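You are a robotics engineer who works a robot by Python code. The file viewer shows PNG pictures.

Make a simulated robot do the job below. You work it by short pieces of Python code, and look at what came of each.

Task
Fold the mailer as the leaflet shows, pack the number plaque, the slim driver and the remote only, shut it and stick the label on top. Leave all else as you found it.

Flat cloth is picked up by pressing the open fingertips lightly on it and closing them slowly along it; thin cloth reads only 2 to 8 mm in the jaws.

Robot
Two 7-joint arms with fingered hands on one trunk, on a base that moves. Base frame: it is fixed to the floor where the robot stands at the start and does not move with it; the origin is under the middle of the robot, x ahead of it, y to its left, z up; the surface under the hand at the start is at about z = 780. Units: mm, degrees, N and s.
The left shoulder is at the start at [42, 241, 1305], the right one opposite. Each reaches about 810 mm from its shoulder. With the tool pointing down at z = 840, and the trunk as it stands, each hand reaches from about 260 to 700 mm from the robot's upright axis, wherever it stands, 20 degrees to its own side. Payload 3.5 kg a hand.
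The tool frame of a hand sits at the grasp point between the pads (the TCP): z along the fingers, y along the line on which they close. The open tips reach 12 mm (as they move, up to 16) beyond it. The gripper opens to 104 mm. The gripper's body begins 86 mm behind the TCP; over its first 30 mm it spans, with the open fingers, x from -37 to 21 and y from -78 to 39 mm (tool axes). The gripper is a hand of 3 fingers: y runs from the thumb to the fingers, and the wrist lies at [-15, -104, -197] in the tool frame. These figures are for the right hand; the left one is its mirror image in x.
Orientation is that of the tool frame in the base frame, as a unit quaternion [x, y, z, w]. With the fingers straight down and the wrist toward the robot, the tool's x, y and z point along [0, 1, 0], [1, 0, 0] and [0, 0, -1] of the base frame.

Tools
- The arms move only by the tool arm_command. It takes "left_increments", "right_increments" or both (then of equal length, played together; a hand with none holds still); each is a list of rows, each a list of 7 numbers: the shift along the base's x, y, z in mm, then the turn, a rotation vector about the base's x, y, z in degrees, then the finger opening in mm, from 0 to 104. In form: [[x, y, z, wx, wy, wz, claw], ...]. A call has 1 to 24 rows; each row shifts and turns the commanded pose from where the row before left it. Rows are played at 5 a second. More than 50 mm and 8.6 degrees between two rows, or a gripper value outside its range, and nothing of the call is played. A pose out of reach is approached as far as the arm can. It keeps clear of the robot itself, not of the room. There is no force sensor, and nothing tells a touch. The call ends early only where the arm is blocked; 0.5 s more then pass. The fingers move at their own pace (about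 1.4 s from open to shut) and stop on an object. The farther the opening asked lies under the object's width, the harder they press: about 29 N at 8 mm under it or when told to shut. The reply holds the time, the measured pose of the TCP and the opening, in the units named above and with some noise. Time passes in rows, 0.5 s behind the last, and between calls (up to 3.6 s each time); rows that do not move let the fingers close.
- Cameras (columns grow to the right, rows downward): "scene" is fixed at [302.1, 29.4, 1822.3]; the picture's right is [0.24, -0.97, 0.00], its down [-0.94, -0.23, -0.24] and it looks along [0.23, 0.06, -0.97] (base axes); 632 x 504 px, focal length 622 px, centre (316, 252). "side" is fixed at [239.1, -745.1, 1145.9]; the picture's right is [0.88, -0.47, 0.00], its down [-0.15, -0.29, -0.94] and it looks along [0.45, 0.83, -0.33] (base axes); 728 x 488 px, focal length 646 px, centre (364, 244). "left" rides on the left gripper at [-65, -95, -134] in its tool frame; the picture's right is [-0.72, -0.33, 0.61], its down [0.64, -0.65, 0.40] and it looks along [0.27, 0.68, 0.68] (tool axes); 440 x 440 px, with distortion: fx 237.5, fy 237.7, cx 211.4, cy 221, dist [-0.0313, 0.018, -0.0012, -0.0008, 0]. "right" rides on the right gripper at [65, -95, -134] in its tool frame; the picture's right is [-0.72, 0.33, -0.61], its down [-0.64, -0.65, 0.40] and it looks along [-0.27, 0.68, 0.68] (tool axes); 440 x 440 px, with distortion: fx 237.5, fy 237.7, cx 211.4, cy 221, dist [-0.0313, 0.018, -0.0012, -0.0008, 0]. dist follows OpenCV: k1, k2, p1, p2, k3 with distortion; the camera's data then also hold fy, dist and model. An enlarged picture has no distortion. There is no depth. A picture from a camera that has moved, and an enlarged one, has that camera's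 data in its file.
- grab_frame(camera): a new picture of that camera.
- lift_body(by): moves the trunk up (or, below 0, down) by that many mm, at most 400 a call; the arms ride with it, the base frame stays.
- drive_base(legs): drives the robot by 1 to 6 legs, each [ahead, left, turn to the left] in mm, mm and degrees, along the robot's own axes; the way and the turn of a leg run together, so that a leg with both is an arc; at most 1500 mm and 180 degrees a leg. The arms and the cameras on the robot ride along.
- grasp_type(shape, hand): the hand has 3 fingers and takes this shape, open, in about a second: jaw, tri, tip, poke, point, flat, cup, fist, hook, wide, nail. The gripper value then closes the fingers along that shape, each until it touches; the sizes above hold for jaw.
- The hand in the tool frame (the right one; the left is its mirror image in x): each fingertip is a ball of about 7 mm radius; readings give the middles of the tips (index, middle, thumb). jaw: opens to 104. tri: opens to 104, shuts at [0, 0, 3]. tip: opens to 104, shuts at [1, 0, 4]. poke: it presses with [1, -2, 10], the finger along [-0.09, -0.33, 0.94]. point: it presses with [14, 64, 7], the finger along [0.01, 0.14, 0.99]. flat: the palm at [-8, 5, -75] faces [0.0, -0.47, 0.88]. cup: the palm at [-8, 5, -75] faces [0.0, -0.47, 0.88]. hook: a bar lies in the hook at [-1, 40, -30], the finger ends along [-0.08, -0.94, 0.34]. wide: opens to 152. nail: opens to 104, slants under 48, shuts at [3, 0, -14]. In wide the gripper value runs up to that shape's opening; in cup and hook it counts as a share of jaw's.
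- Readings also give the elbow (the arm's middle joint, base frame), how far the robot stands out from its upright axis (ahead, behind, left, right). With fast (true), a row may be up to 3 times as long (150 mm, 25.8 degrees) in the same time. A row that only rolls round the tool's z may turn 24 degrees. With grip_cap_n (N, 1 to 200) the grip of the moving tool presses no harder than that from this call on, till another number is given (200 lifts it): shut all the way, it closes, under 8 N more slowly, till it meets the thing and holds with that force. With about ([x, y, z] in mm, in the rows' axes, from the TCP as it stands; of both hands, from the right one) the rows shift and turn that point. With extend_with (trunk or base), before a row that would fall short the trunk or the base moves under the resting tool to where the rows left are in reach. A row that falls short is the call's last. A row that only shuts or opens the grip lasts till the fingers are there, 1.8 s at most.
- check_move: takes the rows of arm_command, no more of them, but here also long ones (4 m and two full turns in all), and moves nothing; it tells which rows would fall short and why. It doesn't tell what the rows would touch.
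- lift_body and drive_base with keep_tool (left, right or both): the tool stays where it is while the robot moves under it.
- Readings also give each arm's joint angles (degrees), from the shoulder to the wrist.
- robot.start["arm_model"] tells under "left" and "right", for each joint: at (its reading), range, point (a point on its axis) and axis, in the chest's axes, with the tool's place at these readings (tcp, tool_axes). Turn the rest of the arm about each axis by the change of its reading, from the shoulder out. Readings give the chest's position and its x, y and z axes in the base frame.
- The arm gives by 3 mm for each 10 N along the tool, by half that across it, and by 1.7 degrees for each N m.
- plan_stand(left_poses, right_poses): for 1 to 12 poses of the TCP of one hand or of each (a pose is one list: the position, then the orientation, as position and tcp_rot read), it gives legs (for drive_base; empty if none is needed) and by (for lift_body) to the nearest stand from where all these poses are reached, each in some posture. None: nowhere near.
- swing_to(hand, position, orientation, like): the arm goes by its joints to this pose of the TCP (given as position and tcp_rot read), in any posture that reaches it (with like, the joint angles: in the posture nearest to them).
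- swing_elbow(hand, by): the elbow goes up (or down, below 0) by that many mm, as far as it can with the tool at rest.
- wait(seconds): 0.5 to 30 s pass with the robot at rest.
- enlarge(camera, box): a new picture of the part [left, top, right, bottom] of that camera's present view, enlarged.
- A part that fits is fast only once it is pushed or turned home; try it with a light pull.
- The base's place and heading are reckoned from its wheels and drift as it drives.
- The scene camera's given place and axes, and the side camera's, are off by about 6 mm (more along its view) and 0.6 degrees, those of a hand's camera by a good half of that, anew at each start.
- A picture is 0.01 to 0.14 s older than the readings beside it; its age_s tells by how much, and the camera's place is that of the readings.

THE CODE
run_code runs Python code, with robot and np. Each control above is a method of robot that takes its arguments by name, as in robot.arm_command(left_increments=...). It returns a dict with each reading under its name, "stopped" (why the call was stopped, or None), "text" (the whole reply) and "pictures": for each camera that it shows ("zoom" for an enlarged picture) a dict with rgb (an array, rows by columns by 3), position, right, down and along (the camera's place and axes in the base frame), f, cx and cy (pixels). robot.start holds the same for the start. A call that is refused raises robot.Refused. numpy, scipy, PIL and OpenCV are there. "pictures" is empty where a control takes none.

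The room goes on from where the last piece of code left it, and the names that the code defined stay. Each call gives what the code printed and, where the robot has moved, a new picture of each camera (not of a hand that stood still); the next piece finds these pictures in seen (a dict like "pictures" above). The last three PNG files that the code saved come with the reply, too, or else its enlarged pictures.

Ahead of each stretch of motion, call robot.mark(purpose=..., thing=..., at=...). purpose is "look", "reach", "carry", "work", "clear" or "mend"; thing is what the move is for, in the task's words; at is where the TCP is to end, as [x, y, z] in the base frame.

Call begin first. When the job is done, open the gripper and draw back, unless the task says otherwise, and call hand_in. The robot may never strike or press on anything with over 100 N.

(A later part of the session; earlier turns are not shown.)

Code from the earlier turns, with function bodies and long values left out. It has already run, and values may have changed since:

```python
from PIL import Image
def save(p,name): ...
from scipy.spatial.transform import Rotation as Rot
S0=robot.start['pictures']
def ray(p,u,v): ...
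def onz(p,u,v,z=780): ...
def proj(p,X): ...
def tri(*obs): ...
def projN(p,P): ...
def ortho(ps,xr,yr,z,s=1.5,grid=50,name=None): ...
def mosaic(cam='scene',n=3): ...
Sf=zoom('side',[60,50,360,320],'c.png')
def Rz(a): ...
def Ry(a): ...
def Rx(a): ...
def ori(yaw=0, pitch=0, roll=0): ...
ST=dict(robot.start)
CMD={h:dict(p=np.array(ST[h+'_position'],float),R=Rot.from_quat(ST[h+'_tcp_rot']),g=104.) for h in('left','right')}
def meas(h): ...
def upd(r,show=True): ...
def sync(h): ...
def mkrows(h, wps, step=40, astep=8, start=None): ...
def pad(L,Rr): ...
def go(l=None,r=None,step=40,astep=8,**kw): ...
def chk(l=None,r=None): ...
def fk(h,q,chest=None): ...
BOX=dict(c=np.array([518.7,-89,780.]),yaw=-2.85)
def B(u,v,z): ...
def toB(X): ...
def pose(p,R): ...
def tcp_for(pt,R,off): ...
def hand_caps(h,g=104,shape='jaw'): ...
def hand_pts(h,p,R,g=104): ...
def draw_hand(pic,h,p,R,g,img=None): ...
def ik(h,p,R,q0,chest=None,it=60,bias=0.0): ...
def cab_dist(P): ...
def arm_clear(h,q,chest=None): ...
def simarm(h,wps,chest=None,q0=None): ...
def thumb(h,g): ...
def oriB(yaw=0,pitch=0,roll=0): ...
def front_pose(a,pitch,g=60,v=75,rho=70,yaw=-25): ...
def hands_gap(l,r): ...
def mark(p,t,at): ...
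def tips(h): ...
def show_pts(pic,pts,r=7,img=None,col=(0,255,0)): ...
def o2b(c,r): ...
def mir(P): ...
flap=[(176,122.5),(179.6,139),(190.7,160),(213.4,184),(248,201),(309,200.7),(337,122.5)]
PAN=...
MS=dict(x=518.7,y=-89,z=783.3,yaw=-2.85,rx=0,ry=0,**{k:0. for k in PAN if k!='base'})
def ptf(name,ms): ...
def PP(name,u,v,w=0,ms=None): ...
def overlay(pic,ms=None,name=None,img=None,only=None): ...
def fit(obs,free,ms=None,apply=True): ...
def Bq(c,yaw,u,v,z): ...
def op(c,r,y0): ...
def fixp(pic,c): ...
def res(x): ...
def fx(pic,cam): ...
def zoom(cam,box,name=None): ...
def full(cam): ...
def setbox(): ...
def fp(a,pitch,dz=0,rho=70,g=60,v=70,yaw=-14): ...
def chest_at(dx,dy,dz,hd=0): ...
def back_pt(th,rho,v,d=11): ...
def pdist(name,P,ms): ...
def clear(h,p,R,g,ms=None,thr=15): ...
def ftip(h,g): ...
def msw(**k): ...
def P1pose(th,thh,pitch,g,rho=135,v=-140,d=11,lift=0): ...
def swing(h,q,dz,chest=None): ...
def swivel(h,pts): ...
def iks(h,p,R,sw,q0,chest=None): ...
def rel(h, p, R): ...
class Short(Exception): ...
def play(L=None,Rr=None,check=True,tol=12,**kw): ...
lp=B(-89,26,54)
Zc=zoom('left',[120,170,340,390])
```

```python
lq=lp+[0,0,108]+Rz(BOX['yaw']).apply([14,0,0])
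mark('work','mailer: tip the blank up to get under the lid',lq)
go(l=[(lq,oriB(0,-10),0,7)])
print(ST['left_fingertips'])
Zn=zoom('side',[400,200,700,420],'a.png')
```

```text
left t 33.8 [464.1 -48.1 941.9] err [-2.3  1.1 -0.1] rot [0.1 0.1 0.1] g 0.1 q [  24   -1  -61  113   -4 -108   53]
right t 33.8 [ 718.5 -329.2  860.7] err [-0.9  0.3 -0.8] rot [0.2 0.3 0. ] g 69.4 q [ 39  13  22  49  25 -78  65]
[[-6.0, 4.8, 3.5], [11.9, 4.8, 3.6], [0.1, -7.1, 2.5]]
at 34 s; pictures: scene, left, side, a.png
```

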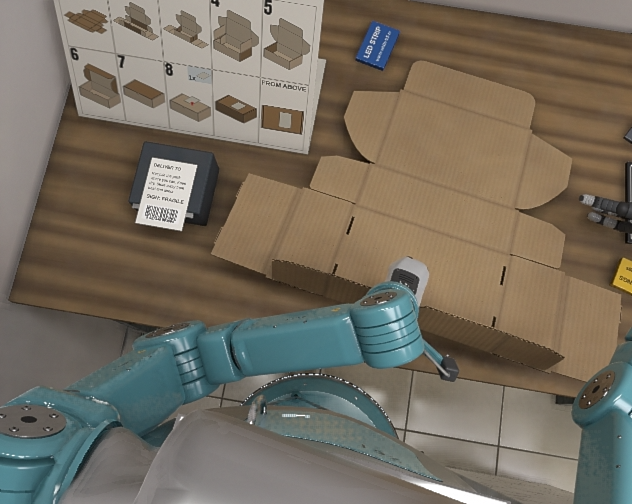

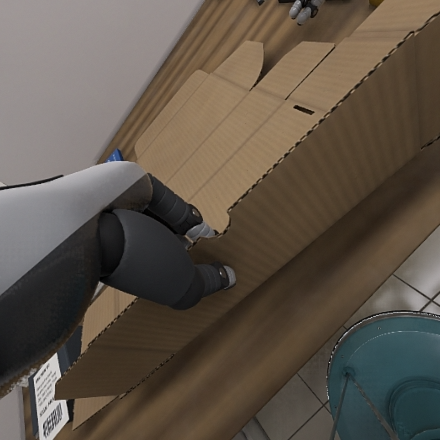

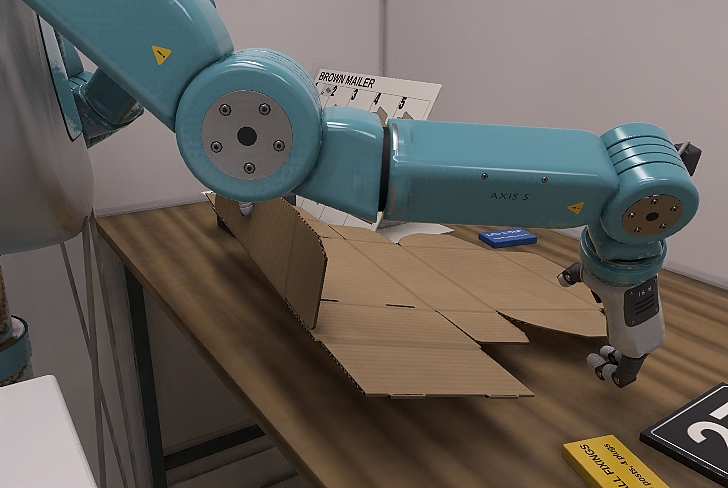

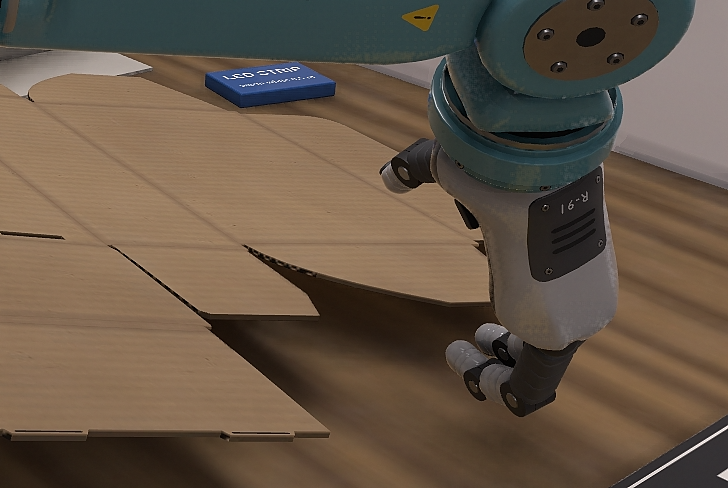

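```python
Fs=full('scene'); Zr=full('right')
MS.update(z=870,ry=14,back=4,lid=2)
obs=[(Zn,(329,434),('innerR',80.6,-314.5)),(Zn,(319,315),('earBR',156.4,-212.5)),(Zn,(246,246),('lid',175.5,-122.5)),(Zn,(110,245),('base',88,-131)),(Zn,(63,237),('base',64,-127)),(Zn,(455,301),('flapR',248,-201)),(Zn,(480,241),('lid',344,-122.5)),
(Fs,(248,174),('innerL',80.6,314.5)),(Fs,(212,255),('innerL',-80.6,314.5)),(Fs,(621,293),('innerR',80.6,-314.5)),(Fs,(572,158),('flapR',309,-200.7)),(Fs,(353,91),('flapL',309,200.7)),(Fs,(503,266),('base',64,-127)),(Fs,(352,217),('base',64,127))]
fit(obs,['x','y','z','yaw','rx','ry','back','lid','sideR','sideL'])
overlay(Zn,name='a.png');overlay(Zr,name='b.png')
print([PP('flapR',u,v) for u,v in mir(flap)],PP('tuck',423,0),tips('right'))
```

```text
{'x': 535.5, 'y': -78.6, 'z': 865.1, 'yaw': -4.7, 'rx': -0.7, 'ry': 13.2, 'back': 0.7, 'lid': 2.6, 'sideR': -0.6, 'sideL': 0.4} res mm [1.7 1.  2.2 0.2 1.8 2.3 0.5 1.3 1.3 2.1 0.9 1.4 1.8 1.2]
[array([ 696.8, -214.6,  827.4]), array([ 699.1, -231.4,  827. ]), array([ 708.3, -253.2,  825.3]), array([ 728.7, -278.9,  821.7]), array([ 761.4, -298.6,  816. ]), array([ 821.3, -303.2,  805.5]), array([ 854.9, -227.4,  799.7])] [ 949.  -112.2  783.5] [array([ 733. , -348.4,  825.9]), array([ 717.3, -347.3,  820. ]), array([ 710.7, -303.5,  894.7])]
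at 34 s; pictures: a.png, b.png
```

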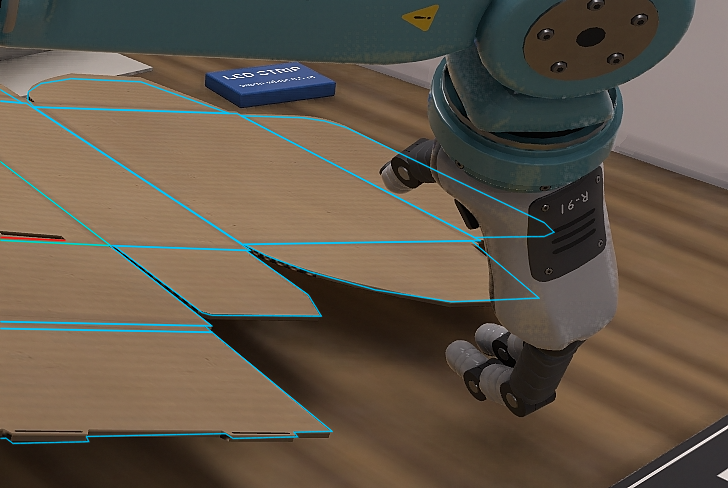

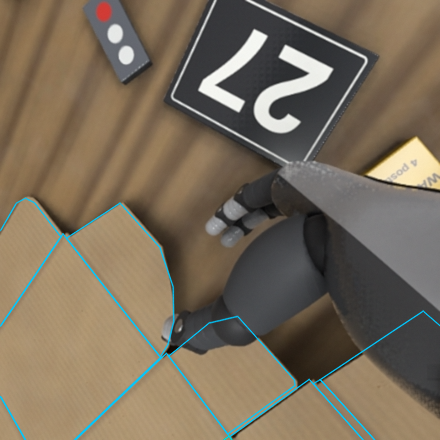

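```python
BOX['c']=np.array([536.5,-79,780.]);BOX['yaw']=-4.7
Ri=Rz(BOX['yaw'])*Ry(-16)*ori(-90,-64)
def rin(v,z,g=70): return (tcp_for(B(222,v,z),Ri,ftip('right',g)),Ri,g)
RI=[rin(-218,22),rin(-175,22),rin(-146,23)]
for w in RI: print(w[0],clear('right',*w))
mark('reach','mailer: under the lid flap',RI[-1][0])
go(r=[RI[0]+(2,),RI[1]+(2,),RI[2]+(2,)])
Zn=zoom('side',[420,220,680,420],'a.png'); print(tips('right'))
```

```text
[ 732.7 -298.6  840.5] table/m3 12
[ 736.3 -255.7  840.5] flapR/i2-_0 flapR/i3-1 flapR/m2-9 flapR/m3-9 table/m3 12
[ 738.6 -226.8  841.5] flapR/i1+_9 flapR/i2-_9 flapR/m2-_1 flapR/i3-_0 flapR/m1-0 flapR/m3-7 table/m3 13
left t 35.5 [464.6 -48.1 941.8] err [-1.8  1.1 -0.2] rot [0.1 0.2 0.2] g 0.1 q [  24   -1  -61  113   -4 -108   53]
right t 35.5 [ 738.8 -226.3  840.3] err [ 0.2  0.5 -1.2] rot [ 0.2  0.3 -0.1] g 69.1 q [ 45   6  19  36  24 -71  66]
[array([ 753.6, -241.9,  803.9]), array([ 737.7, -241.6,  798.4]), array([ 730.2, -203.7,  876.2])]
at 36 s; pictures: scene, right, side, a.png
```

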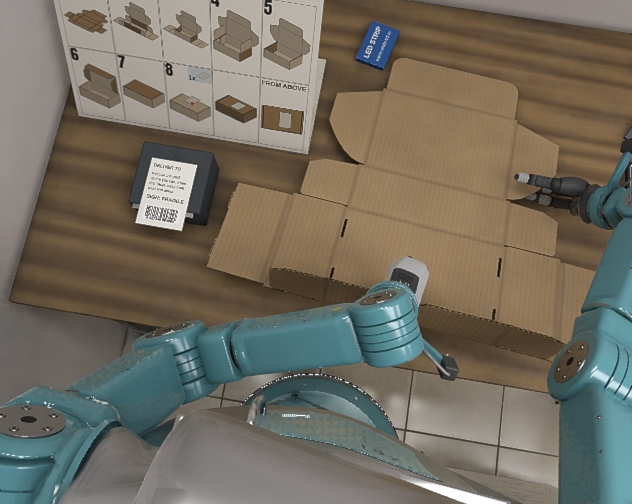

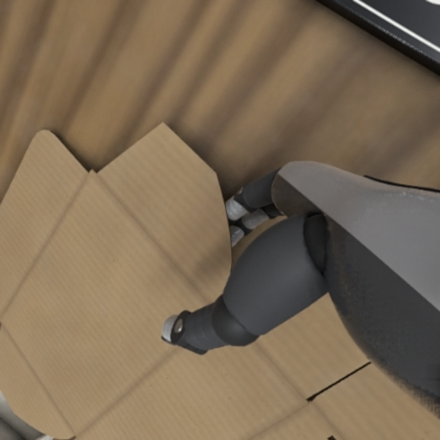

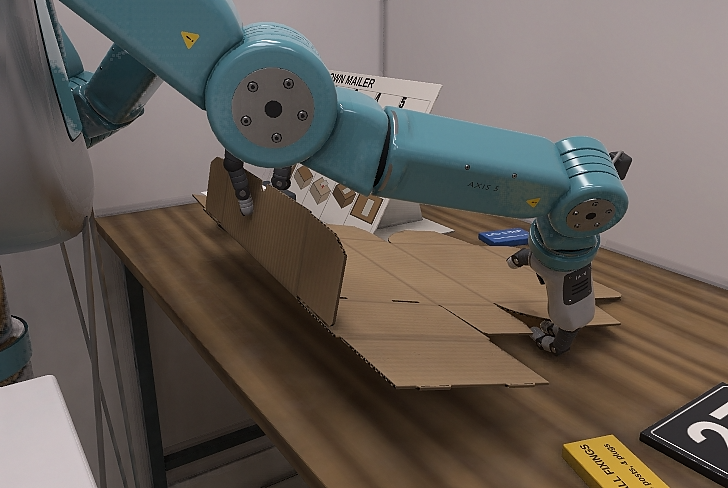

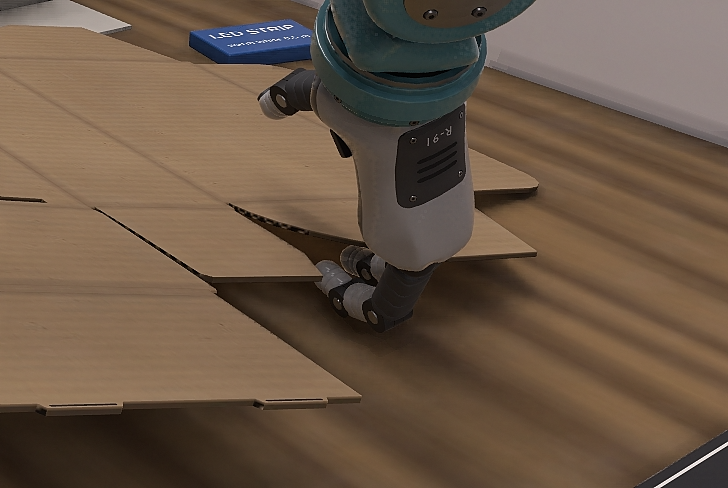

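```python
Fs=full('scene'); Zr=zoom('right',[130,110,330,310]); Zs=zoom('scene',[470,110,632,260])
obs=[(Zn,(361,399),('innerR',80.6,-314.5)),(Zn,(322,276),('earBR',156.4,-212.5)),(Zn,(230,205),('lid',175.5,-122.5)),(Zn,(94,209),('base',88,-131)),(Zn,(45,201),('base',64,-127)),(Zn,(537,252),('flapR',309,-200.7)),
(Fs,(238,183),('innerL',80.6,314.5)),(Fs,(208,266),('innerL',-80.6,314.5)),(Fs,(558,145),('flapR',309,-200.7)),(Fs,(338,93),('flapL',309,200.7)),(Fs,(500,258),('base',64,-127)),(Fs,(346,220),('base',64,127))]
fit(obs,['x','y','z','yaw','rx','ry','back','lid'])
Image.fromarray(show_pts(Zr,tips('right'),img=overlay(Zr))).save('b.png'); Image.fromarray(show_pts(Zs,tips('right'),img=overlay(Zs))).save('a.png')
R,t=ptf('flapR',MS); print([R.inv().apply(x-t) for x in tips('right')])
p,Rh=meas('right')
def on_toolx(pic,u,v,x,p,R):
    o,d=ray(pic,u,v); o=R.inv().apply(o-p); d=R.inv().apply(d); return o+d*(x-o[0])/d[0]
p0=np.array(robot.start['right_position']);Rs=Rot.from_quat(robot.start['right_tcp_rot'])
Sf2=fx(Sf,'side')
print('open',[on_toolx(Sf2,u,v,x,p0,Rs) for u,v,x in((526,317,-24),(531,372,-20),(515,398,-11),(457,250,-17),(282,394,-9),(266,432,0),(288,316,0),(306,245,0))])
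Zq=zoom('side',[520,315,590,365],'c.png')
```

```text
{'x': 537.8, 'y': -74.3, 'z': 868.4, 'yaw': -0.4, 'rx': -0.2, 'ry': 15.1, 'back': 2.7, 'lid': 2.6} res mm [0.7 1.1 2.  0.5 1.  0.5 1.4 1.7 1.4 1.1 1.  1.5]
[array([ 225.3, -165.9,  -15.2]), array([ 210.6, -165.7,  -23.2]), array([ 189.6, -128.1,   52.3])]
open [array([-24. ,  60.3, -43.4]), array([-20. ,  63.5, -13.7]), array([-11. ,  58.2,   2. ]), array([-17. ,  30.4, -78.2]), array([ -9. , -52.5, -20. ]), array([  0. , -59.9,   0.4]), array([  0. , -44.6, -53. ]), array([  0. , -33.6, -84.4])]
at 36 s; pictures: b.png, a.png, c.png
```

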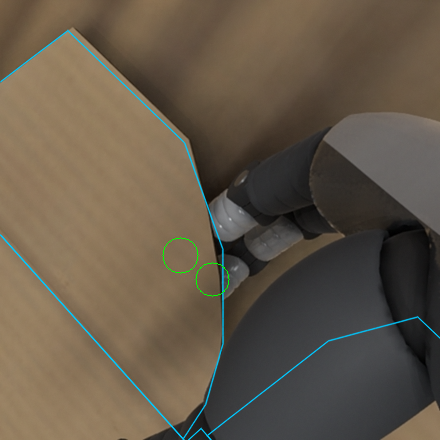

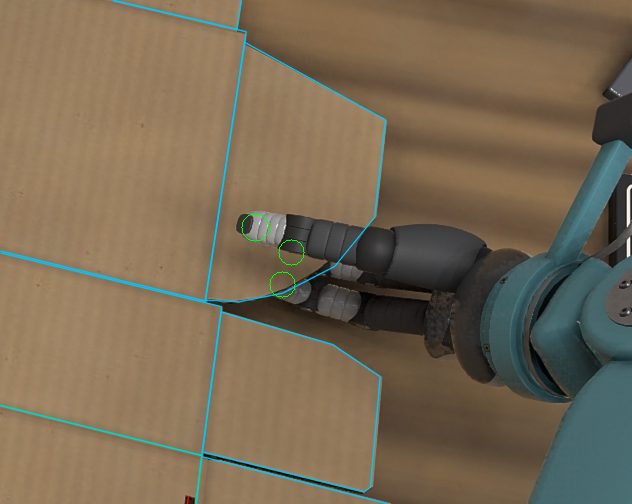

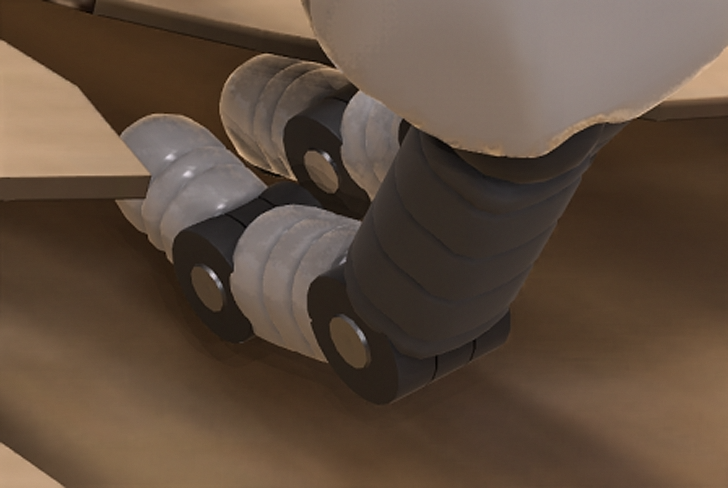

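```python
for nm,(u,v,x) in dict(mPIP=(345,341,-24),mDIP=(208,288,-20),mtip=(160,152,-11),iDIP=(322,172,-1),itip=(262,100,6)).items():
    L=on_toolx(Zq,u,v,x,p,Rh); print(nm,L,p+Rh.apply(L))
def hand_caps(h,g=104,shape='jaw'):
    s=1 if h=='right' else -1
    yt=6+g/2; k=g/104; caps=[]
    for xt,xm in((6,8),(-11,-16)):
        tip=[xt,yt+.5,3.5]; dip=[xt,yt+12-6*k,-11-3*k]; pip=[(xt+xm)/2,32+28*k,-37-6*k]; mcp=[xm,30,-82]
        caps+=[(tip,dip,7.5),(dip,pip,8.5),(pip,mcp,9)]
    tip=[0,-yt-1,2]; ip=[0,-yt-5+11*k,-20]; mp=[0,-26-19*k,-53]; cm=[0,-32,-100]
    caps+=[(tip,ip,8),(ip,mp,10),(mp,cm,15)]
    caps+=[([-5,15,-105],[-10,-55,-140],23),([-15,-72,-165],[-15,-104,-197],42),([-15,-104,-197],[-15,-140,-239],46)]
    caps+=[([66,-97,-136],[70,-105,-144],19),([65,-105,-148],[15,-85,-172],8)]
    return [(np.array(a,float)*[s,1,1],np.array(b,float)*[s,1,1],r) for a,b,r in caps]
print(clear('right',p,Rh,70))
Zw=zoom('side',[490,200,640,370]); Image.fromarray(draw_hand(Zw,'right',p,Rh,70)).save('a.png')
BOX['c']=np.array([535.,-74.3,780.]);BOX['yaw']=-0.4
for thh,pt,g,u,v,z in((16,-64,70,225,-166,18),(20,-72,50,226,-150,19),(24,-76,50,228,-145,20),(16,-64,30,228,-150,18),(20,-66,40,230,-148,18)):
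    Ri=Rz(BOX['yaw'])*Ry(-thh)*ori(-90,pt); w=(tcp_for(B(u,v,z),Ri,ftip('right',g)),Ri,g)
    q,e=ik('right',w[0],w[1],ST['right_joint angles']); print(thh,pt,g,'%.1f'%e,np.round(q),clear('right',*w))
```

```text
mPIP [-24.   55.1 -44.6] [ 718.5 -288.9  804.8]
mDIP [-20.   51.9 -10.3] [ 728.3 -257.4  794.2]
mtip [-11.   38.9   5.2] [ 737.3 -238.5  801.5]
iDIP [ -1.   45.6 -11.6] [ 745.  -257.3  805.4]
itip [ 6.  39.8  8.6] [ 754.4 -237.3  803.9]
flapR/i2-1 flapR/i3-4 flapR/m2-10 flapR/m3-11 table/m2 12 flapR/i1-13
16 -64 70 6.2 [ 59.  10.  20.   7.  23. -59.  55.] flapR/i2-_1 flapR/i1-5 flapR/i3-5 table/m2 8 flapR/m2-9 flapR/m3-12
20 -72 50 18.0 [ 57.  11.  25.   6.  30. -58.  45.] flapR/i1-_0 flapR/i2-2 flapR/i3-4 table/m2 5 flapR/m3-12 flapR/m1-13 flapR/m2-13
24 -76 50 21.9 [ 55.  11.  27.   7.  35. -58.  39.] flapR/i1-_2 flapR/i3-2 flapR/i2-3 table/m1 4 flapR/m3-11 flapR/m1-12 flapR/m2-14
16 -64 30 16.8 [ 58.   9.  20.   6.  23. -55.  56.] flapR/i1-_1 flapR/i2-2 flapR/i3-5 table/m2 6 flapR/t3+10 flapR/m1-11 flapR/m2-11
20 -66 40 12.6 [ 56.   9.  21.   8.  27. -55.  50.] flapR/i1-_4 flapR/i2-0 flapR/i3-4 table/m2 5 flapR/m1-9 flapR/m2-11 flapR/m3-12
at 36 s; pictures: a.png
```

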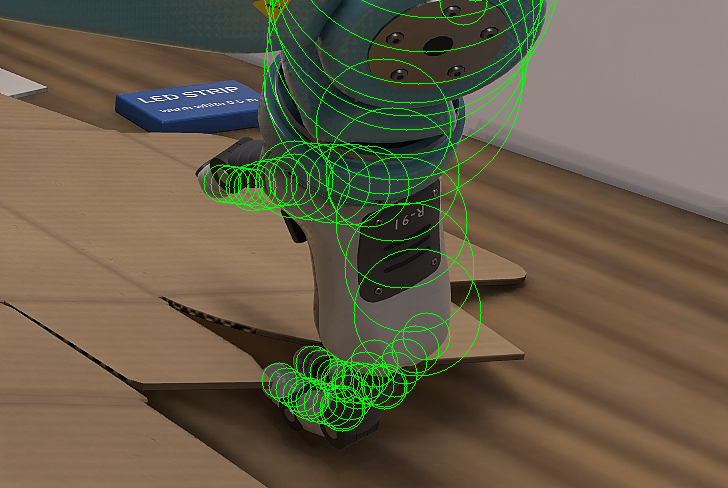

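```python
lt=np.array([441,-50,835.])
mark('work','mailer: set the front down, lid resting on the right fingers',lt)
go(l=[(lt,ori(-7.9,-10),0,8)])
Zn=zoom('side',[380,240,680,440],'a.png'); Zr=zoom('right',[130,110,330,310],'b.png'); print(tips('right'))
```

```text
left t 37.6 [440.  -49.1 834.4] err [-1.   0.9 -0.6] rot [0.1 0.1 0.2] g 0.1 q [ 17   4 -67 101 -10 -90  59]
right t 37.6 [ 739.1 -226.5  840.5] err [ 0.5  0.3 -1. ] rot [ 0.3  0.3 -0.1] g 70.9 q [ 44   6  19  37  24 -71  66]
[array([ 753.9, -242. ,  804. ]), array([ 738.1, -241.7,  798.6]), array([ 730.4, -204. ,  876.5])]
at 38 s; pictures: scene, left, side, a.png, b.png
```

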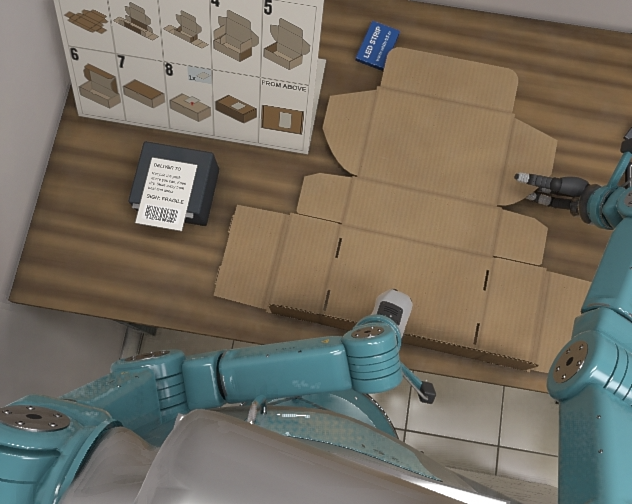

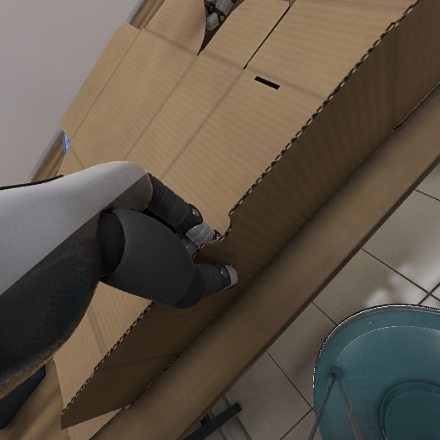

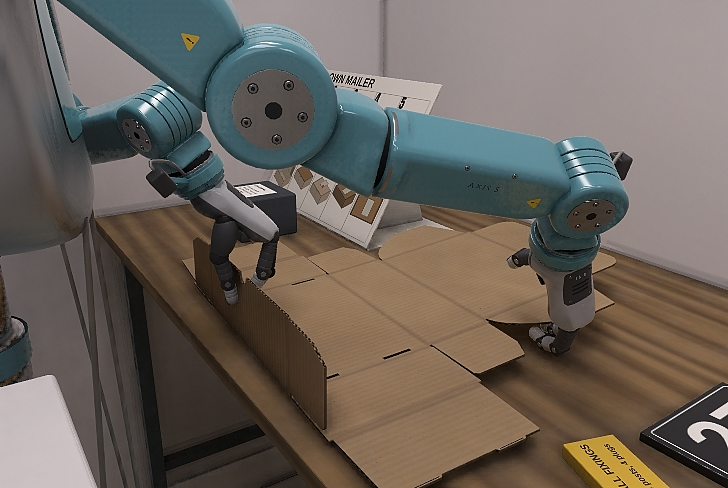

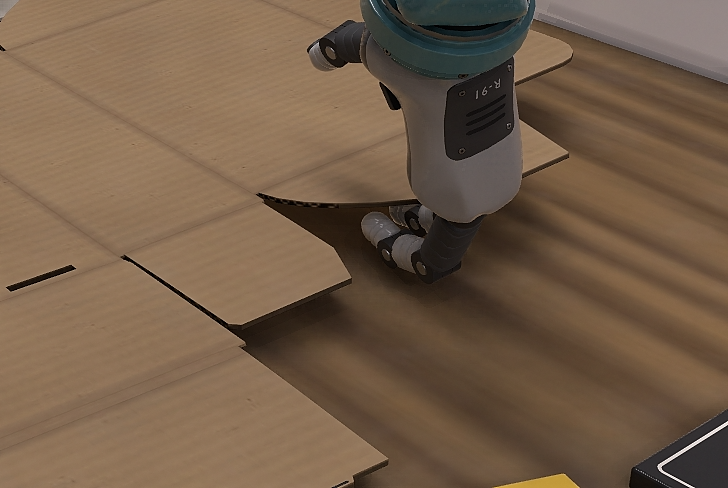

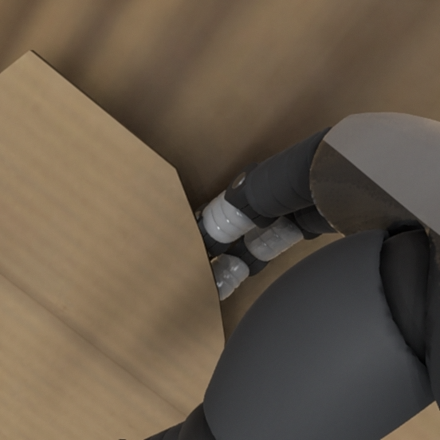

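```python
Fs=full('scene'); Zs=zoom('scene',[200,30,450,320])
MS.update(z=783.3,ry=0,rx=0,back=12,lid=0,sideR=0,sideL=0)
obs=[(Zn,(388,461),('innerR',80.6,-314.5)),(Zn,(352,279),('earBR',156.4,-212.5)),(Zn,(258,195),('lid',175.5,-122.5)),(Zn,(122,257),('base',88,-131)),(Zn,(74,267),('base',64,-127)),(Zn,(8,290),('base',28,-127)),(Zn,(569,153),('flapR',309,-200.7)),
(Fs,(235,207),('innerL',80.6,314.5)),(Fs,(215,295),('innerL',-80.6,314.5)),(Fs,(557,141),('flapR',309,-200.7)),(Fs,(329,97),('flapL',309,200.7)),(Fs,(487,270),('base',64,-127)),(Fs,(340,238),('base',64,127)),(Fs,(326,310),('base',-64,127))]
fit(obs,['x','y','z','yaw','rx','ry','back','lid'])
overlay(Zs,name='a.png')
R,t=ptf('flapR',MS); print([R.inv().apply(x-t) for x in tips('right')]); print([PP('flapL',u,v) for u,v in flap])
Zl=zoom('left',[0,90,160,250],'b.png')
print('leaflet corners',tri((fx(S0['scene'],'scene'),309,153),(fx(S0['side'],'side'),369,250)),tri((fx(S0['scene'],'scene'),326,59),(fx(S0['side'],'side'),454,230)))
print('leaflet top right',onz(fx(S0['side'],'side'),442,84,1000),ray(fx(S0['side'],'side'),442,84))
```

```text
{'x': 522.9, 'y': -73.8, 'z': 790.4, 'yaw': 1.5, 'rx': -1.1, 'ry': -1.7, 'back': 3.9, 'lid': 3.5} res mm [1.4 0.7 1.9 0.6 0.6 0.4 1.2 4.6 2.4 1.2 2.5 1.2 1.1 2.9]
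[array([ 226.1, -174.4,   -9.3]), array([ 209.6, -173.6,  -12.1]), array([ 215.6, -137.3,   66.6])]
[array([695.2,  53.5, 799.3]), array([698.3,  70.1, 799.5]), array([708.7,  91.4, 800.9]), array([730.5, 116. , 804. ]), array([764.2, 134. , 809.2]), array([824.4, 135.5, 818.9]), array([854.1,  58.1, 824.9])]
leaflet corners (array([725.3, 147.2, 782.6]), [0.4, 0.4]) (array([912.4, 163.4, 784.7]), [0.7, 0.7])
leaflet top right [1159.6  573.9 1000. ] (array([ 235.6, -748.7, 1150. ]), array([ 0.6,  0.8, -0.1]))
at 38 s; pictures: a.png, b.png
```

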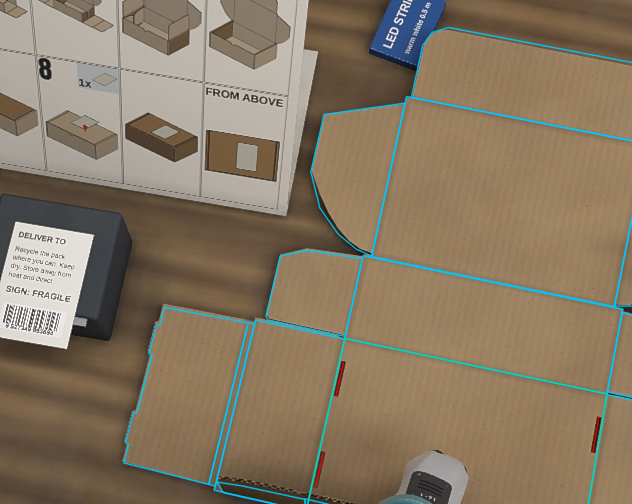

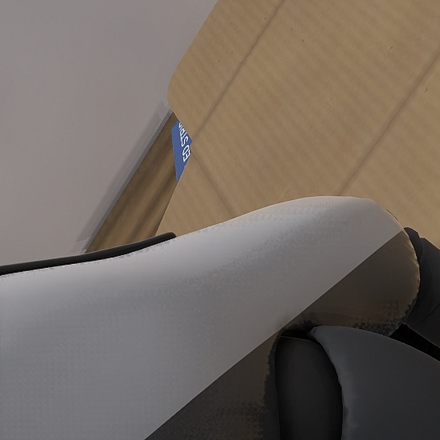

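```python
BOX['c']=np.array([523.,-73.8,780.]);BOX['yaw']=1.5
HLp=B(-8,15,9)
mark('reach','mailer: hold the base down',HLp)
go(l=[(None,None,30,1)])
go(l=[(lt+[14,2,62],ori(-12,-11),80,3),(B(-14,15,108),oriB(-28,-3),104,3),(B(-8,15,60),oriB(-35,0),104,2),(B(-8,15,28),None,104,2),(HLp,None,104,2)])
Zn=zoom('side',[380,240,680,440],'a.png'); Zr=zoom('right',[130,110,330,310],'b.png'); print(tips('left'))
```

```text
left t 39.0 [439.7 -49.4 834.4] err [-1.3  0.6 -0.6] rot [0.1 0.1 0.2] g 28.3 q [ 17   3 -67 101 -10 -90  59]
right t 39.0 [ 739.2 -226.7  840.6] err [ 0.6  0.1 -0.9] rot [0.2 0.2 0.2] g 70.9 q [ 44   6  19  37  24 -71  66]
left t 42.0 [514.8 -58.9 793.5] err [0.2 0.1 4.5] rot [-0.5 -0.8  0.1] g 101.9 q [ 25   9 -68  87   0 -56  40]
right t 42.0 [ 738.3 -226.5  840.6] err [-0.3  0.3 -0.9] rot [ 0.2  0.2 -0. ] g 71.8 q [ 45   6  19  36  24 -71  66]
[array([556.4, -93.7, 789.9]), array([569.5, -81.5, 792. ]), array([465.5, -26.4, 790.3])]
at 42 s; pictures: scene, left, side, a.png, b.png
```

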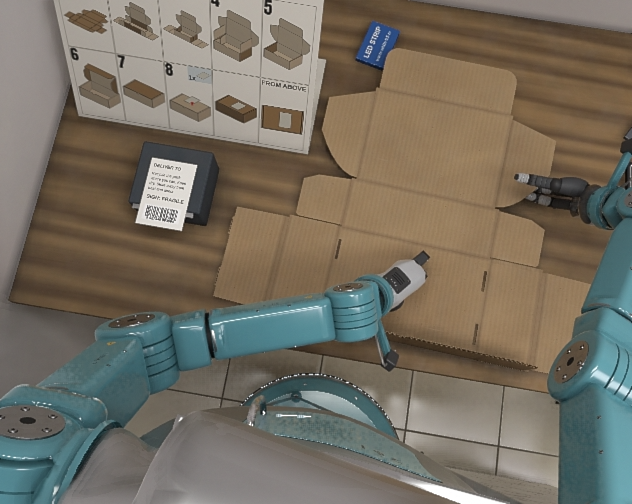

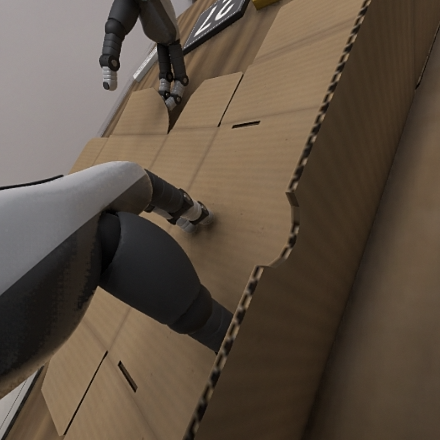

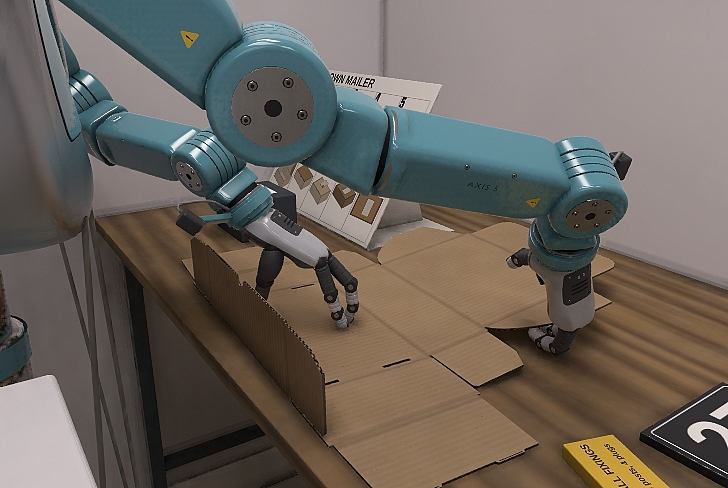

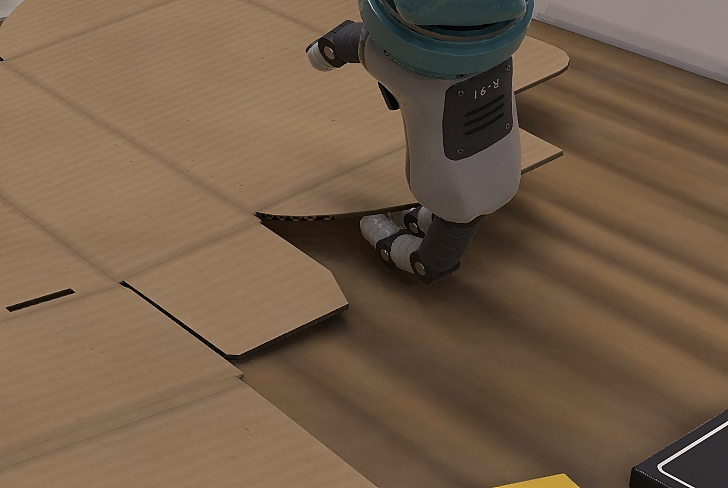

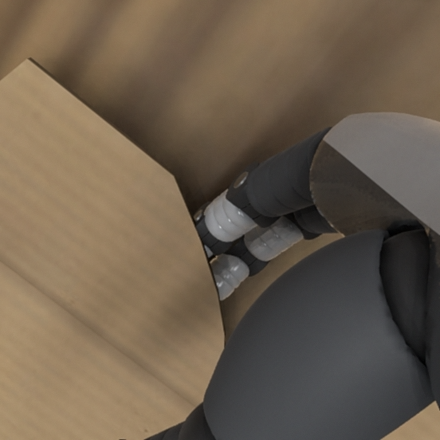

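```python
Fs=full('scene')
MS.update(z=783.3,ry=0,rx=0,back=8,lid=2)
obs=[(Zn,(348,305),('earBR',156.4,-212.5)),(Zn,(255,213),('lid',175.5,-122.5)),(Zn,(120,283),('base',88,-131)),(Zn,(74,291),('base',64,-127)),(Zn,(7,310),('base',28,-127)),(Zn,(563,151),('flapR',309,-200.7)),
(Fs,(235,208),('innerL',80.6,314.5)),(Fs,(215,297),('innerL',-80.6,314.5)),(Fs,(555,141),('flapR',309,-200.7)),(Fs,(328,98),('flapL',309,200.7)),(Fs,(486,271),('base',64,-127)),(Fs,(339,239),('base',64,127))]
fit(obs,['x','y','yaw','back','lid']); setbox()
print([toB(x) for x in tips('right')])
plan=[(14,18,-68,70,135,-169),(22,22,-75,74,137,-160),(32,27,-81,80,139,-151),(45,32,-86,92,140,-147),(60,38,-90,104,140,-146),(75,44,-95,104,140,-146),(88,50,-99,104,140,-146),(100,55,-102,104,140,-146),(112,61,-104,104,140,-146),(124,68,-105,104,140,-146),(136,75,-106,104,140,-146)]
W=[P1pose(*a) for a in plan]
q=simarm('right',W)
HL=(CMD['left']['p'],CMD['left']['R'],104)
for a,w in zip(plan,W):
    m=msw(back=a[0]-4,lid=10*min(1,a[0]/45),flapR=10*min(1,a[0]/45))
    print(a[0],'R:',clear('right',*w,m),'| L:',[s for s in clear('left',*HL,m,thr=15).split() if s[:4] in('lid/','tuck','back','flap')])
chk(r=W)
```

```text
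{'x': 522.4, 'y': -73.6, 'yaw': 2.0, 'back': 6.1, 'lid': 8.9} res mm [0.6 1.6 1.4 0.9 1.  1.5 3.6 2.6 0.7 4.1 1.3 2.2]
[array([ 225.6, -176.7,   23. ]), array([ 209.1, -175.4,   18.7]), array([ 202.6, -137.3,   96.5])]
right [ 739.3 -222.8  843.5] res 3.9 [ 56  10  22  11  27 -63  50] elbow [ 440.9 -306.  1148.5] cab 231
right [ 732.7 -218.5  865.3] res 1.0 [ 56  12  26  11  32 -68  42] elbow [ 437.7 -315.  1147.4] cab 228
right [ 720.3 -214.   889.7] res 0.1 [ 47   8  30  31  36 -80  41] elbow [ 411.  -298.9 1106.5] cab 187
right [ 697.4 -214.5  919.2] res 0.0 [ 39   6  33  48  41 -90  41] elbow [ 385.2 -285.7 1078.2] cab 152
right [ 663.3 -218.4  945.2] res 0.0 [ 33   3  36  62  47 -98  39] elbow [ 356.9 -273.8 1054.9] cab 120
right [ 627.9 -224.7  958. ] res 0.0 [  28    3   39   68   53 -104   35] elbow [ 336.8 -272.  1042.4] cab 100
right [ 594.3 -229.9  961.4] res 0.0 [  25    2   41   71   59 -108   29] elbow [ 318.5 -271.3 1033. ] cab 83
right [ 563.1 -234.   958.6] res 0.0 [  21    2   43   72   63 -111   23] elbow [ 301.5 -271.  1025.6] cab 68
right [ 531.7 -237.1  948.9] res 0.3 [  17    2   45   73   67 -113   16] elbow [ 282.6 -270.6 1018.8] cab 53
right [ 501.6 -239.1  932.5] res 0.3 [  13    2   45   72   72 -113    6] elbow [ 261.  -273.7 1013. ] cab 32
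right [ 475.  -241.   910.4] res 0.3 [  10    4   45   67   75 -113   -6] elbow [ 246.6 -280.4 1010.8] cab 16
14 R: flapR/i2-_5 flapR/i3-_4 flapR/m3-_3 flapR/m2-_2 flapR/i1+9 table/m2 13 | L: []
22 R: flapR/m3-_2 flapR/i3-_2 flapR/i2-_1 flapR/m2-0 flapR/i1-2 flapR/m1-10 | L: []
32 R: flapR/m3-0 flapR/i3-2 flapR/i1-3 flapR/m2-5 flapR/m1-7 flapR/i2-7 | L: []
45 R: flapR/m3-3 flapR/i3-8 flapR/m1-9 flapR/m2-10 flapR/i1-10 | L: []
60 R: flapR/m3-3 flapR/m1-9 flapR/m2-10 flapR/i3-11 flapR/i1-12 | L: []
75 R: flapR/m3-3 flapR/m2-10 flapR/m1-12 flapR/i3-13 | L: []
88 R: flapR/m3-3 flapR/m2-10 flapR/m1-14 flapR/i3-14 | L: []
100 R: flapR/m3-3 flapR/m2-10 flapR/m1-15 | L: []
112 R: flapR/m3-3 flapR/m2-10 flapR/t2+11 flapR/m1-14 | L: ['lid/palm+11']
124 R: flapR/m3-3 flapR/t2+4 flapR/t3+8 flapR/m2-9 flapR/m1-14 flapR/t1+14 | L: ['tuck/wrist+_35', 'lid/wrist+_27', 'tuck/ring+_26', 'lid/ring+_26', 'lid/palm+_18']
136 R: flapR/t2+1 flapR/m3-3 flapR/t3+4 flapR/m2-9 flapR/m1-13 flapR/t1-14 | L: ['lid/ring-_15', 'tuck/wrist-_10', 'lid/wrist-_9', 'lid/palm-_9', 'lid/i1+_9', 'lid/t1+_8', 'back/m1-_8']
every row is in reach
right fingertips at the last pose, as now bent (base frame): [[515.0, -223.0, 905.0], [510.0, -224.0, 889.0], [434.0, -251.0, 921.0]]
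at 42 s; pictures: scene, side
```

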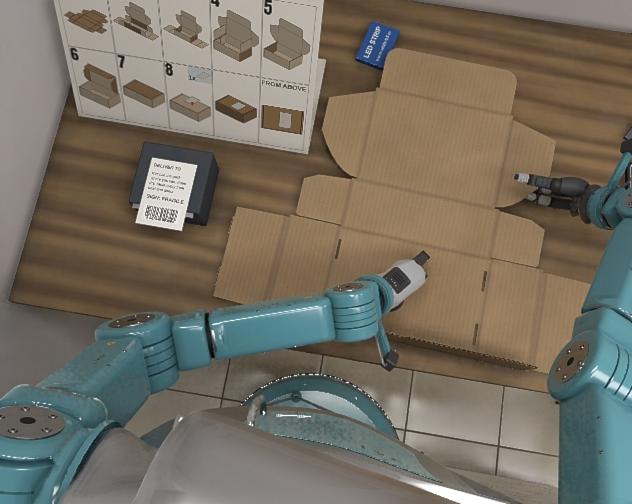

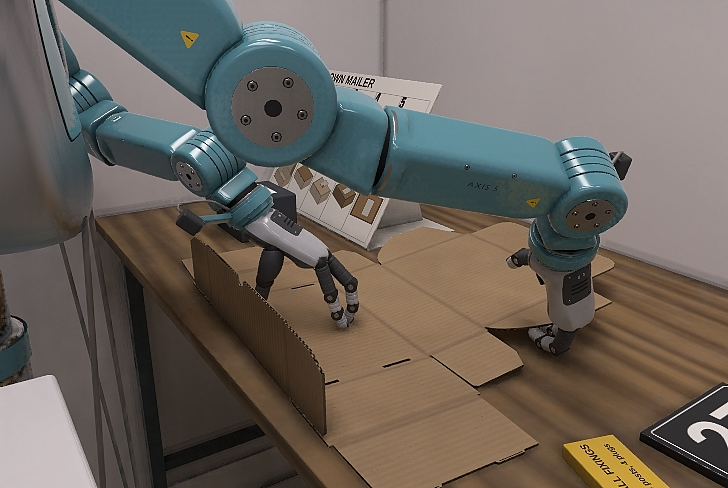

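```python
mark('work','mailer: fold the back wall up',W[8][0])
go(l=[(CMD['left']['p']+[0,0,-2],None,104,1)],r=[w+(2,) for w in W[:4]])
Zn=zoom('side',[330,150,680,420],'a.png'); Zs=zoom('scene',[290,30,610,300],'b.png'); print(tips('left'),tips('right'))
```

```text
left t 44.1 [515.8 -59.2 792.2] err [ 1.2 -0.2  5.2] rot [-0.6 -1.2  0.2] g 97.2 q [ 24   9 -68  87  -1 -56  40]
right t 44.1 [ 694.8 -216.8  917.9] err [-2.6 -2.3 -1.3] rot [-0.7  1.1 -2. ] g 94.4 q [ 36   7  27  52  46 -88  46]
[array([557.5, -93.9, 789. ]), array([572. , -82.9, 789. ]), array([466.1, -26.1, 790. ])] [array([ 728.2, -217.1,  873.2]), array([ 714.2, -218.1,  863.8]), array([ 667.9, -209.9,  963.6])]
at 45 s; pictures: scene, right, left, side, a.png, b.png
```

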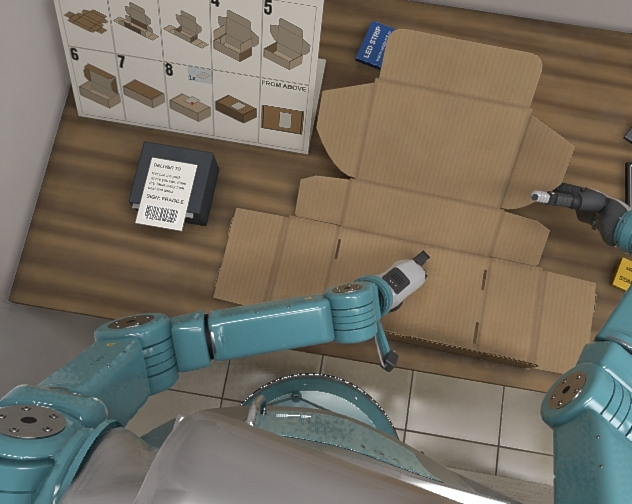

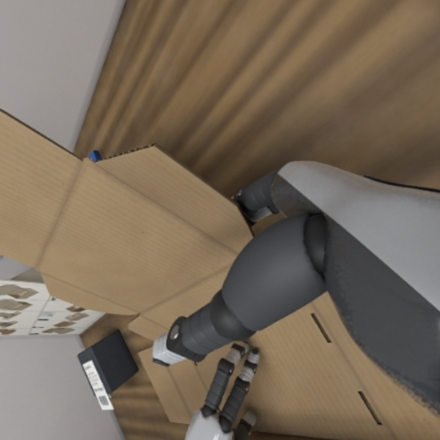

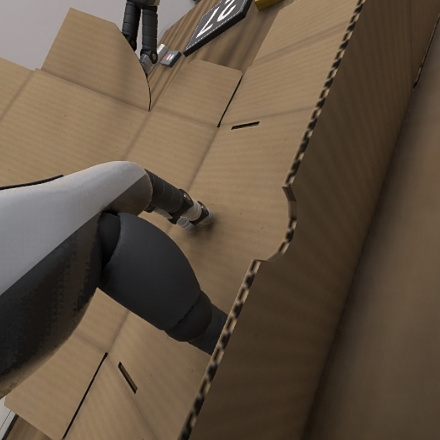

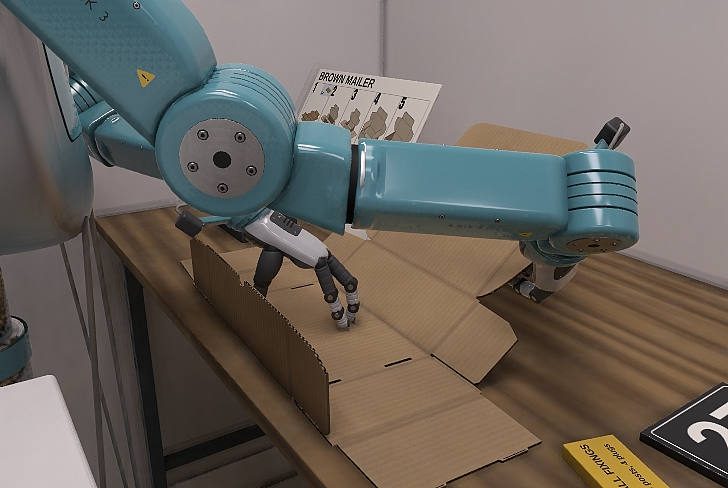

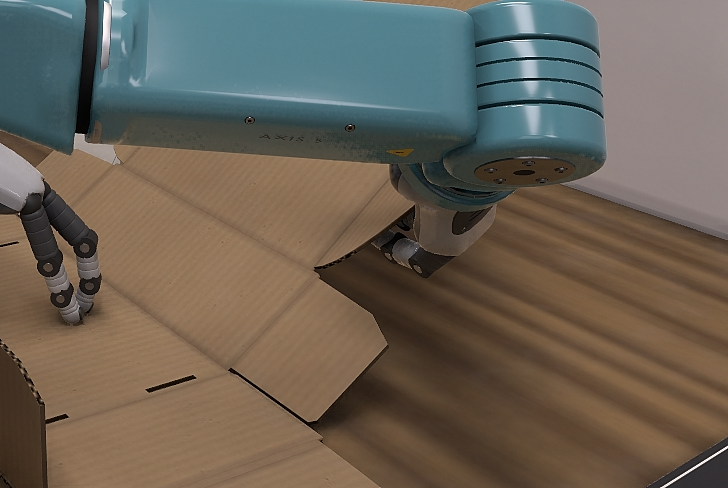

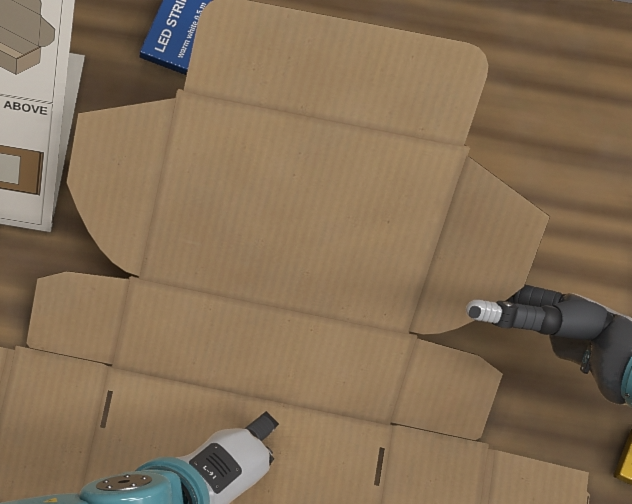

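```python
Fl=full('left'); Fr=full('right')
MS.update(back=35,lid=8,flapR=10)
obs=[(Zn,(388,344),('earBR',156.4,-212.5)),(Zn,(315,268),('lid',175.5,-122.5)),(Zn,(229,370),('base',88,-131)),(Zn,(195,377),('base',64,-127)),(Zn,(146,391),('base',28,-127)),(Zn,(67,416),('base',-28,-127)),(Zn,(325,439),('sideR',87.4,-222)),
(Zs,(549,215),('flapR',309,-200.7)),(Zs,(80,114),('flapL',309,200.7)),(Zs,(178,90),('lid',344,122.5)),(Zs,(469,147),('lid',344,-122.5)),(Zs,(418,335),('back',174.5,-131)),(Zs,(131,277),('back',174.5,131)),(Zs,(382,448),('base',64,-127)),(Zs,(110,391),('base',64,127)),(Zs,(377,485),('base',28,-127)),(Zs,(103,428),('base',28,127)),
(Fl,(70,8),('flapR',309,-200.7)),(Fl,(37,70),('lid',344,-122.5)),(Fr,(154,145),('flapR',309,-200.7)),(Fr,(84,160),('lid',344,-122.5))]
fit(obs,['x','y','z','yaw','rx','ry','back','lid','flapR','sideR'])
R,t=ptf('flapR',MS); print([R.inv().apply(x-t) for x in tips('right')],ST['right_fingertips']); print([PP('base',u,v) for u,v in PAN['base'][3]],[PP('flapL',u,v) for u,v in flap])
print(clear('right',*meas('right'),94))
Zr=zoom('right',[170,130,310,270]); Image.fromarray(show_pts(Zr,tips('right'),img=overlay(Zr))).save('b.png'); Zl=zoom('left',[60,0,200,140]); Image.fromarray(show_pts(Zl,tips('right'),img=overlay(Zl))).save('a.png')
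```

```text
{'x': 524.1, 'y': -73.8, 'z': 781.8, 'yaw': 1.9, 'rx': -0.5, 'ry': -0.4, 'back': 35.0, 'lid': 5.3, 'flapR': 25.6, 'sideR': -1.4} res mm [0.8 1.6 0.9 0.5 0.7 0.1 1.8 1.2 1.1 1.2 0.8 0.4 1.  0.8 1.1 0.5 0.4 0.9
 2.2 1.7 3. ]
[array([ 230.9, -149.5,   -9.5]), array([ 214.1, -150.8,   -7.8]), array([ 244.4, -188.4,   91.3])] [[5.7, 55.4, 4.1], [-11.2, 56.3, 3.3], [0.4, -53.4, 2.6]]
[array([ 440.5, -207.7,  782.4]), array([431.7,  54.1, 779.9]), array([607.6,  60.1, 781.2]), array([ 616.4, -201.8,  783.7])] [array([679.5,  54.5, 832.4]), array([681.6,  71.1, 834.6]), array([689.3,  92.4, 841.7]), array([705.7, 117.1, 856.2]), array([731.3, 135.2, 878.7]), array([777.5, 136.8, 918.5]), array([801.4,  59.6, 937.5])]
flapR/m3-_5 flapR/i3-_2 flapR/m2-5 flapR/i2-8 flapR/m1-14 flapR/i1-15
at 47 s; pictures: b.png, a.png
```

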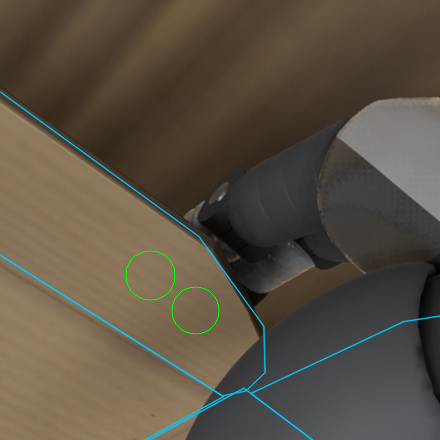

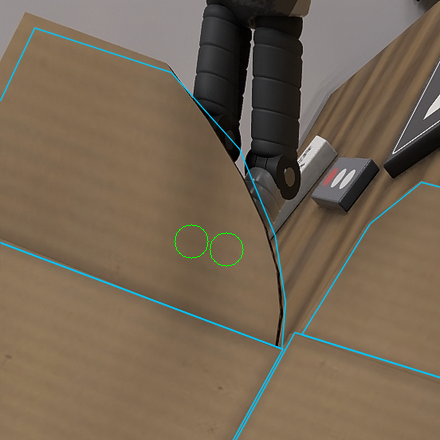

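```python
setbox(); MS.update(z=783.3,rx=0,ry=0,sideR=0)
plan=[(58,38,-88,104,138,-149),(72,45,-91,104,138,-149),(86,53,-94,104,138,-149),(99,60,-96,104,138,-149),(112,68,-98,104,138,-149),(124,75,-100,104,138,-149),(137,82,-102,104,138,-149)]
W=[P1pose(*a) for a in plan]
q=simarm('right',W)
for a,w in zip(plan,W):
    m=msw(back=a[0]-7,lid=8,flapR=24)
    print(a[0],'R:',clear('right',*w,m),'| L:',[s for s in clear('left',*HL,m,thr=15).split() if s[:4] in('lid/','tuck','back','flap')])
go(r=[w+(2,) for w in W[:3]])
Zn=zoom('side',[250,60,640,420],'a.png'); Zs=zoom('scene',[270,60,610,340],'b.png'); print(tips('left'),tips('right'),ST['right_elbow'])
```

```text
right [ 667.6 -219.5  940.8] res 0.0 [ 30   6  30  63  52 -93  42] elbow [ 348.2 -284.9 1050.3] cab 108
right [ 634.1 -223.7  953.1] res 0.1 [ 25   4  33  72  58 -97  37] elbow [ 321.  -279.1 1034.6] cab 82
right [ 597.2 -228.1  956.8] res 0.0 [  19    3   36   76   64 -100   30] elbow [ 294.4 -274.6 1022.7] cab 61
right [ 562.7 -231.3  953.2] res 0.0 [  15    2   39   79   69 -102   22] elbow [ 270.4 -270.6 1014.6] cab 47
right [ 528.7 -234.5  941.3] res 0.2 [  11    2   41   78   74 -104   11] elbow [ 249.8 -269.3 1009.6] cab 29
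right [ 500.  -237.4  924.4] res 0.3 [   8    2   42   74   78 -106    0] elbow [ 237.1 -272.9 1007.7] cab 17
right [ 472.9 -240.4  900.7] res 0.0 [   7    4   43   66   81 -108  -13] elbow [ 230.8 -282.1 1008. ] cab 2
58 R: flapR/m3-1 flapR/i3-7 flapR/m2-11 | L: []
72 R: flapR/m3-1 flapR/i3-8 flapR/m2-12 | L: []
86 R: flapR/m3-1 flapR/i3-10 flapR/m2-12 | L: []
99 R: flapR/m3-1 flapR/i3-11 flapR/m2-12 | L: []
112 R: flapR/m3-1 flapR/m2-12 flapR/i3-12 | L: []
124 R: flapR/m3-1 flapR/m2-12 flapR/i3-13 flapR/t2+15 | L: ['tuck/wrist+_9', 'lid/ring+_7', 'lid/palm+_7', 'lid/wrist+_7', 'tuck/ring+_5']
137 R: flapR/m3-1 flapR/t2+7 flapR/t3+9 flapR/m2-11 flapR/i3-14 | L: ['lid/ring-_29', 'tuck/wrist-_26', 'lid/wrist-_24', 'tuck/ring-_24', 'lid/palm-_21', 'back/m1+_9', 'lid/i1+_9']
left t 51.1 [515.9 -59.6 792.6] err [ 1.3 -0.6  5.6] rot [-0.7 -1.1  0.2] g 91.3 q [ 24   9 -68  87  -1 -56  40]
right t 51.1 [ 595.7 -228.9  956.5] err [-1.5 -0.8 -0.3] rot [-0.1  0.8 -1.7] g 101.7 q [ 12  12  22  78  78 -88  36]
[array([561.4, -97. , 791.1]), array([571.2, -83.1, 790.1]), array([469.2, -29.9, 790.8])] [array([ 645.4, -221.7,  924.6]), array([ 634.5, -221.2,  910.8]), array([ 549.5, -231.4,  991.9])] [263.6, -315.2, 1020.3]
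at 52 s; pictures: scene, right, left, side, a.png, b.png
```

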